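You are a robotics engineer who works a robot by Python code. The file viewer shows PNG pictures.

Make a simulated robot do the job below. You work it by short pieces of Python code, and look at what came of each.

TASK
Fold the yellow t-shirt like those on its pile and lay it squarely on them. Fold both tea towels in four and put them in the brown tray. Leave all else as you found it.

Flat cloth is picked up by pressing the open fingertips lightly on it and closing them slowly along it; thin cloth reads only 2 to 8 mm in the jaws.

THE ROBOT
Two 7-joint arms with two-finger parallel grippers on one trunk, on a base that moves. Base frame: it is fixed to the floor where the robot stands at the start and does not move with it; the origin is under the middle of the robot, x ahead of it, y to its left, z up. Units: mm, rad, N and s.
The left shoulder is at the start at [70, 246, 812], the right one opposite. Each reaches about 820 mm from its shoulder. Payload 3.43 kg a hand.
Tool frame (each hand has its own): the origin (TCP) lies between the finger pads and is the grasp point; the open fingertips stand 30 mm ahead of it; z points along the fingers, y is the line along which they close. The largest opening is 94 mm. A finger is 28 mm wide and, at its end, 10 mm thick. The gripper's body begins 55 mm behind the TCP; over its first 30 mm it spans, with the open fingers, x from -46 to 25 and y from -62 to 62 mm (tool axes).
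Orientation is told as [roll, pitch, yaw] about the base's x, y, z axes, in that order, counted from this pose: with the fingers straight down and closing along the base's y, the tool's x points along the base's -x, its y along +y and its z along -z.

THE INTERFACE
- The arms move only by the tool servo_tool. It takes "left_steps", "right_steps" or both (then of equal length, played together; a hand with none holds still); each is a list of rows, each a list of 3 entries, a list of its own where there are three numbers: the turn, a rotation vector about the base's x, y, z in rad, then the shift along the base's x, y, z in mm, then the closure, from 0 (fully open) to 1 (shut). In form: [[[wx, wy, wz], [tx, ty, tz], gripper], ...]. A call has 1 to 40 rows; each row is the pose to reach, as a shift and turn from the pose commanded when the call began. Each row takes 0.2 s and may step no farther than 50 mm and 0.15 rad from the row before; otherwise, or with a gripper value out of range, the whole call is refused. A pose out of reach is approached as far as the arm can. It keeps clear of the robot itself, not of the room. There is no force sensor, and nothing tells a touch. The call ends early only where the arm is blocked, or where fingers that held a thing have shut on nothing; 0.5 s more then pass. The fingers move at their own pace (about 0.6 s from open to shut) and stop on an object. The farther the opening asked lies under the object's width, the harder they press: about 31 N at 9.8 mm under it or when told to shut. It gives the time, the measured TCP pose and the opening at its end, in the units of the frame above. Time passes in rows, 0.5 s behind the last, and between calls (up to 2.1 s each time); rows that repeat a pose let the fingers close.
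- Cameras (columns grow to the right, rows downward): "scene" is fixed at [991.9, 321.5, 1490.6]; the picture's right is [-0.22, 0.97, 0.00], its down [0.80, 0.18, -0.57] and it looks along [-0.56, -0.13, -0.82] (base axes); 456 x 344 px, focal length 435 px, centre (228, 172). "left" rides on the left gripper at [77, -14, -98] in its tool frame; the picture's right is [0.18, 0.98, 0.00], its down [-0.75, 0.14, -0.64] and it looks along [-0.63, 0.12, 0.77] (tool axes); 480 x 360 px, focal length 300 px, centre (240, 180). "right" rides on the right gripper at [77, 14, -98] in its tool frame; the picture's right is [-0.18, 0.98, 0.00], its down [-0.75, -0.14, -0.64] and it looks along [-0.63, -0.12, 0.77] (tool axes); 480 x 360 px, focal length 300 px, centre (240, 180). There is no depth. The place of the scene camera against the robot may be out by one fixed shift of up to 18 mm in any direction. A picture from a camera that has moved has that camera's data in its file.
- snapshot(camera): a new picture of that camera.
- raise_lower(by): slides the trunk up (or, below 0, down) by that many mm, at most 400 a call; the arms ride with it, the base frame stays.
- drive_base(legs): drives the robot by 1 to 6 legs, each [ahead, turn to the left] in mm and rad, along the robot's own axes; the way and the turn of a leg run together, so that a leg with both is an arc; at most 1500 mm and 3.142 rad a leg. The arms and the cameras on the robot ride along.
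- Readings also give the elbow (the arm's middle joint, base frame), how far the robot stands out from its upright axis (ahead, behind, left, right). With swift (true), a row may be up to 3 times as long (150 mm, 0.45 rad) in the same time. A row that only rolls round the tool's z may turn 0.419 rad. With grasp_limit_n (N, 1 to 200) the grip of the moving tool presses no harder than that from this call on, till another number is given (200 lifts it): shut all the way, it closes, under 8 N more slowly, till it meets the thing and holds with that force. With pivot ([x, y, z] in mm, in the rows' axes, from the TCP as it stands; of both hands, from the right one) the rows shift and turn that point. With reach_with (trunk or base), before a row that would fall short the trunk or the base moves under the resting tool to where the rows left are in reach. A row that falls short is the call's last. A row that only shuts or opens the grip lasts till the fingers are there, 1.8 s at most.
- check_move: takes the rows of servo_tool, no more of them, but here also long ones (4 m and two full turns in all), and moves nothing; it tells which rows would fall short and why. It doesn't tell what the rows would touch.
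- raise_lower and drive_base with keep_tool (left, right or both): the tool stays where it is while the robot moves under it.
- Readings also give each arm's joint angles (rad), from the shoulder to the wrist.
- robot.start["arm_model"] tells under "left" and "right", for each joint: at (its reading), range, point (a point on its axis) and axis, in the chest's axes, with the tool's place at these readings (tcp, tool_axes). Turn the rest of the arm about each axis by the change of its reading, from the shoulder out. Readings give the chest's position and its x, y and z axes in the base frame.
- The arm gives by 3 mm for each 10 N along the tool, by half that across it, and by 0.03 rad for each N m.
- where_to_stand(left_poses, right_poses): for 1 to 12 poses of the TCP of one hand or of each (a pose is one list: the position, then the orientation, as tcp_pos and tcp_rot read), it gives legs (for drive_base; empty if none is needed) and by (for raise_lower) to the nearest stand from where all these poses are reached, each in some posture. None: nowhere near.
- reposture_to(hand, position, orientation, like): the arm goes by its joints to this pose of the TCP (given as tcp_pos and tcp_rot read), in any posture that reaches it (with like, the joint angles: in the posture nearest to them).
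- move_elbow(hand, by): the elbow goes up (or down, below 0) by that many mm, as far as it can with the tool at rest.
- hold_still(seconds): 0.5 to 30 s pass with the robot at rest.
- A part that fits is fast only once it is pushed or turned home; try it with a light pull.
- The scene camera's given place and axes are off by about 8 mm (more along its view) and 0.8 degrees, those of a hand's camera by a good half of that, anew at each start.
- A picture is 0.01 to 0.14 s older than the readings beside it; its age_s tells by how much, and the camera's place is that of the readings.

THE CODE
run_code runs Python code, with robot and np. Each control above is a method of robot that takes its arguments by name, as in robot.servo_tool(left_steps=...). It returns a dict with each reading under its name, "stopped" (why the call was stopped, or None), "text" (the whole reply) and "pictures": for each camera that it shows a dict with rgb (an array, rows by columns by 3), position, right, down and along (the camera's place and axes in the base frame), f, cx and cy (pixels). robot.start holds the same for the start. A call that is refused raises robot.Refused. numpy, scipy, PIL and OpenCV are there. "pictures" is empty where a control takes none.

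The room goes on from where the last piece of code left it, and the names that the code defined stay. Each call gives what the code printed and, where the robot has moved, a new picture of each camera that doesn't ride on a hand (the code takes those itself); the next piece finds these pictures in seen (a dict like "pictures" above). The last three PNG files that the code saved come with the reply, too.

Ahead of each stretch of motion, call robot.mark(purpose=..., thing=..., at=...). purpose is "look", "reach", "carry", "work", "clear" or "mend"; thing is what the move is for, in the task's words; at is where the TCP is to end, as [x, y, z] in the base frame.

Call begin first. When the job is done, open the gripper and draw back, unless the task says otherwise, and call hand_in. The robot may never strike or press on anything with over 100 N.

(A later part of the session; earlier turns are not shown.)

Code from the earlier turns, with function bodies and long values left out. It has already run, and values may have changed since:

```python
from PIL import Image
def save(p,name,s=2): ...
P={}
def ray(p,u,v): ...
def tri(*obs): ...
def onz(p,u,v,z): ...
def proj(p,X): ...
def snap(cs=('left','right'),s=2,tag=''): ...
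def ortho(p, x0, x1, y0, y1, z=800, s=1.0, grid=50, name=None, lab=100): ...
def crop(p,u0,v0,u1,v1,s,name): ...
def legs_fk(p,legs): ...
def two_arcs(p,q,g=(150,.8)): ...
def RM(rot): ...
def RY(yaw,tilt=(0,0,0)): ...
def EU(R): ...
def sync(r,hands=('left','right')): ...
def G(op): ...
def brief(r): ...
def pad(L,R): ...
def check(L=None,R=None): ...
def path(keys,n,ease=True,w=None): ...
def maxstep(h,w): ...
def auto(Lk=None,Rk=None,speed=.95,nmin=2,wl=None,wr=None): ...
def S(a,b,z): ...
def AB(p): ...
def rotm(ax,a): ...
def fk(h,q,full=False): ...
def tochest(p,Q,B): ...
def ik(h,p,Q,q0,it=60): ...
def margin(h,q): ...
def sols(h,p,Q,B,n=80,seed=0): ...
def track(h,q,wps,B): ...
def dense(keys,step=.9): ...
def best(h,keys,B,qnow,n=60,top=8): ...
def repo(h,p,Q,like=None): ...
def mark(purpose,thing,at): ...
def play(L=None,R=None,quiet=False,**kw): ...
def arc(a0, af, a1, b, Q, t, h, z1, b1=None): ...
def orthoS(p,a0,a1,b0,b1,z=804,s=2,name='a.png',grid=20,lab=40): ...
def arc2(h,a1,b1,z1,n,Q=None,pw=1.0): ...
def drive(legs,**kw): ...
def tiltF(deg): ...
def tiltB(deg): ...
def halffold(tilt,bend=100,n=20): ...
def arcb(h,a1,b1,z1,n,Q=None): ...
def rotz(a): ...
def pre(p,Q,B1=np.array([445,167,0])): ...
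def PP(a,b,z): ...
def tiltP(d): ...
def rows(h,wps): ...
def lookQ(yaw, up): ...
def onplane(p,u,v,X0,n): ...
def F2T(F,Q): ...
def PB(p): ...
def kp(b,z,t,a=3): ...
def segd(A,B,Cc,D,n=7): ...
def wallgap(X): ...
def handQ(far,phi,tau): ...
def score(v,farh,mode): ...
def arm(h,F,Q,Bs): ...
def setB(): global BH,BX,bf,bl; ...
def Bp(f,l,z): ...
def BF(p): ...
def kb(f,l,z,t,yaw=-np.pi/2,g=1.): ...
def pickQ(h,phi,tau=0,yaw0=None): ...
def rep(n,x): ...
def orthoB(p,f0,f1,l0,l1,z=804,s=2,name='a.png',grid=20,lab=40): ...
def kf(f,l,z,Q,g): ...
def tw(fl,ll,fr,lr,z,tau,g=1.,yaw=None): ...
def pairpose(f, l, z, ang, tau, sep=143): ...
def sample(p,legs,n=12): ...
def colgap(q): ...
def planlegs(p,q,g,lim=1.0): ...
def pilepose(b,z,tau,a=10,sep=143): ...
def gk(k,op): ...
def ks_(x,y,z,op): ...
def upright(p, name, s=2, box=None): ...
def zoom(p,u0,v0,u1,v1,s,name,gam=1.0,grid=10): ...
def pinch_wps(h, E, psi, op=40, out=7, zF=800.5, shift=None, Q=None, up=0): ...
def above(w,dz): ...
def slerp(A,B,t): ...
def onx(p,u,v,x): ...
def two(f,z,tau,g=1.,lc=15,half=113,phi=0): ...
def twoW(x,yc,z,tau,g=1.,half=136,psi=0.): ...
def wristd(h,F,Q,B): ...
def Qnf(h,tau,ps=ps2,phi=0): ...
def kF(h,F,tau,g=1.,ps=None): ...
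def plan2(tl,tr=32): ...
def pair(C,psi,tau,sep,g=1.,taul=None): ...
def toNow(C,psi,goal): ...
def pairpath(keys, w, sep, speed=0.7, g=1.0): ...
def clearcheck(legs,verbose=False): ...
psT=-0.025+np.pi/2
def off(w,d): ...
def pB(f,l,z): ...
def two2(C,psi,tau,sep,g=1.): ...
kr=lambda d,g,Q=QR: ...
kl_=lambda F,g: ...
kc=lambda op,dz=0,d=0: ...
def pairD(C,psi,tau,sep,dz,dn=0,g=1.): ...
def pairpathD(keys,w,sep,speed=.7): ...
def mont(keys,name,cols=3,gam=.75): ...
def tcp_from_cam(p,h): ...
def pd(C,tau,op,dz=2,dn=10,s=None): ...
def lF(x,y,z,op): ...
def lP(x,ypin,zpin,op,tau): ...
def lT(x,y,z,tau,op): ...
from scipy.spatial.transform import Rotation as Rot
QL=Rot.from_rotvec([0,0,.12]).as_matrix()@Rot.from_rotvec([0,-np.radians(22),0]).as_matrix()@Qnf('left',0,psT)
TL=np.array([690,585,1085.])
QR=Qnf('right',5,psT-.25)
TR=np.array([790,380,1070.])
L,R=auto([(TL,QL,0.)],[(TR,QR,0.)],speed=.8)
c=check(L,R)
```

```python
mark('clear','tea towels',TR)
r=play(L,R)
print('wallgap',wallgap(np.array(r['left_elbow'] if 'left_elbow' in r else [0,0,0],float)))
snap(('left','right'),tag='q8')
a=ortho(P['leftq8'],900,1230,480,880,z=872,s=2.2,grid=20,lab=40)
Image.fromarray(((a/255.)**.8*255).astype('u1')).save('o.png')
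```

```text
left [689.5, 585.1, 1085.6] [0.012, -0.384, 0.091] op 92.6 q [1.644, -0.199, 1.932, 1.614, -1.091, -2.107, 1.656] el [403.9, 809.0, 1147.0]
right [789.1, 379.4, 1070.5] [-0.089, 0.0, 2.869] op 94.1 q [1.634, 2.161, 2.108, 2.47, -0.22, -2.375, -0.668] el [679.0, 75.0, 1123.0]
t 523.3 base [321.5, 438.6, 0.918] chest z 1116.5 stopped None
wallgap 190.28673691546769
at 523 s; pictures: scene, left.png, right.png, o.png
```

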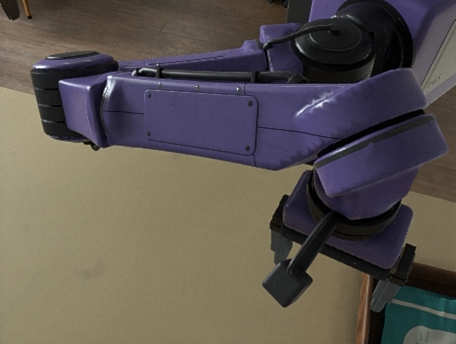

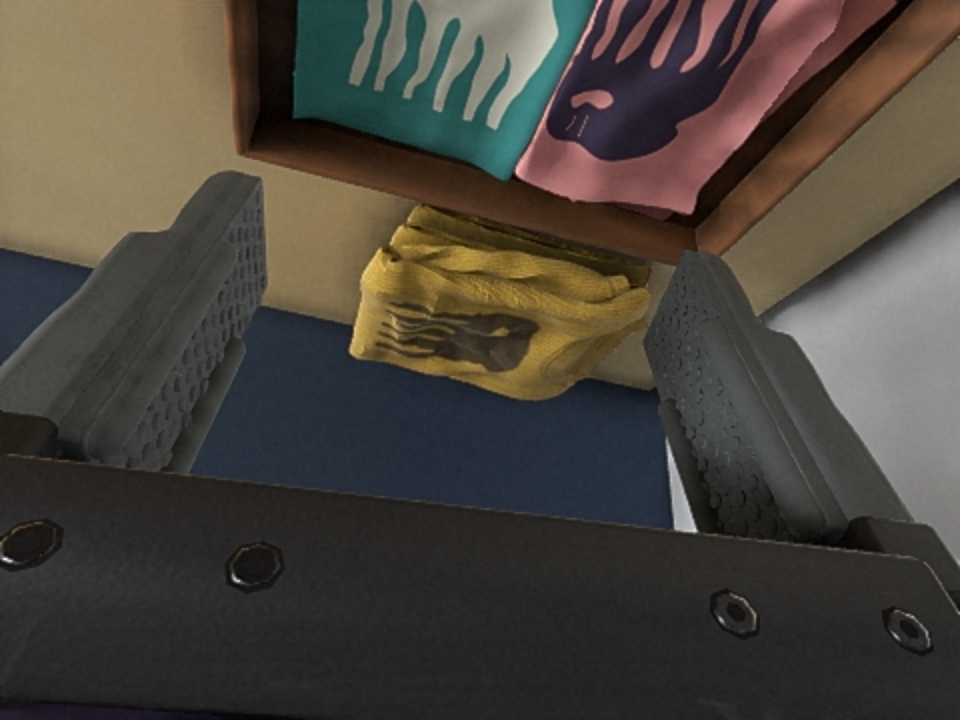

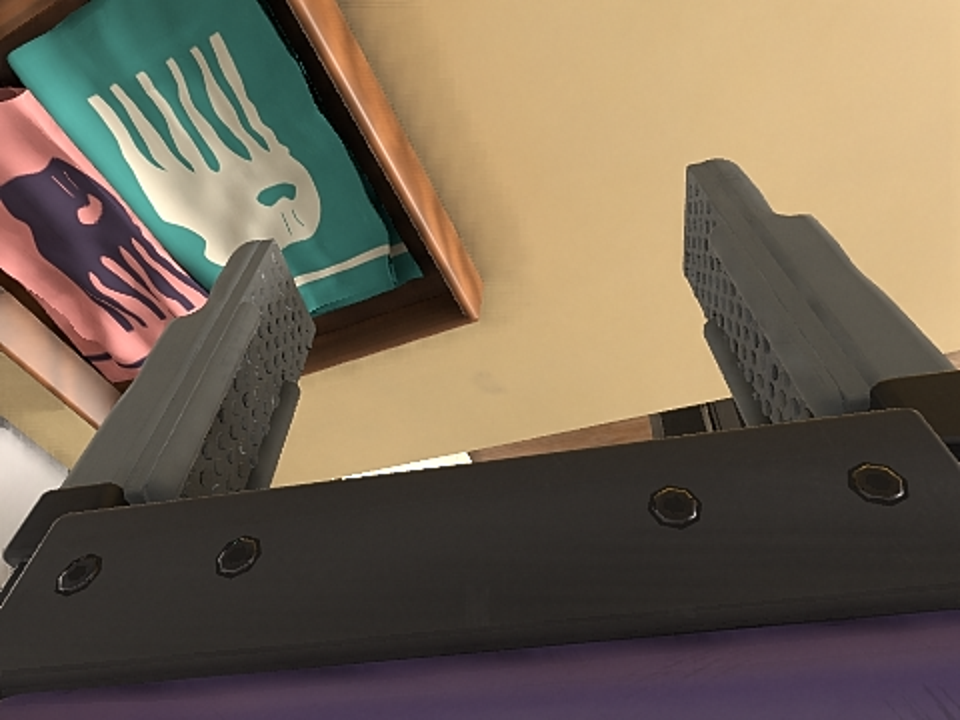

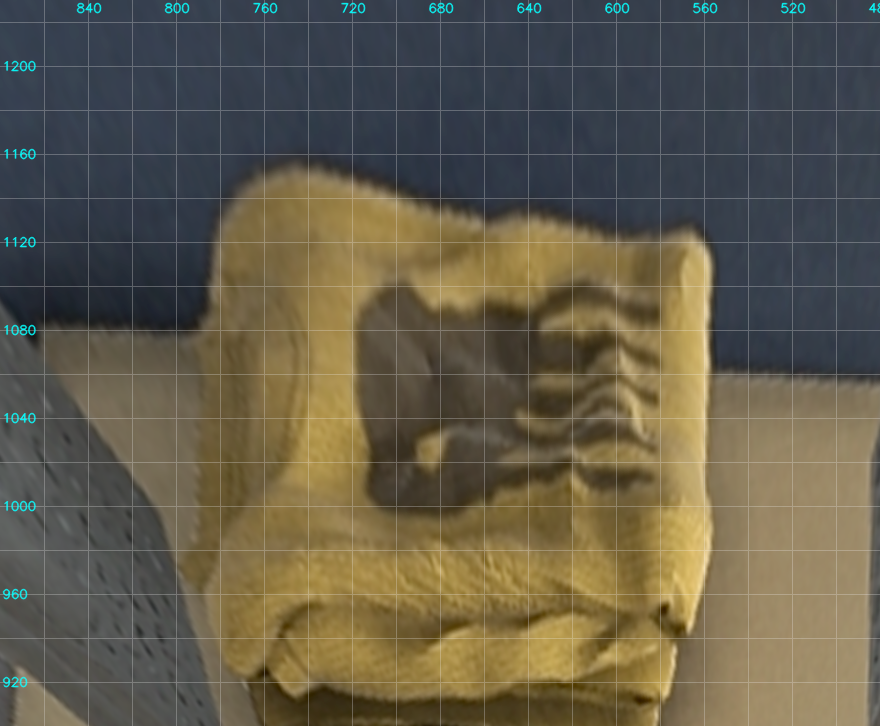

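Request:
hand_in()

```text
Handed in.
```

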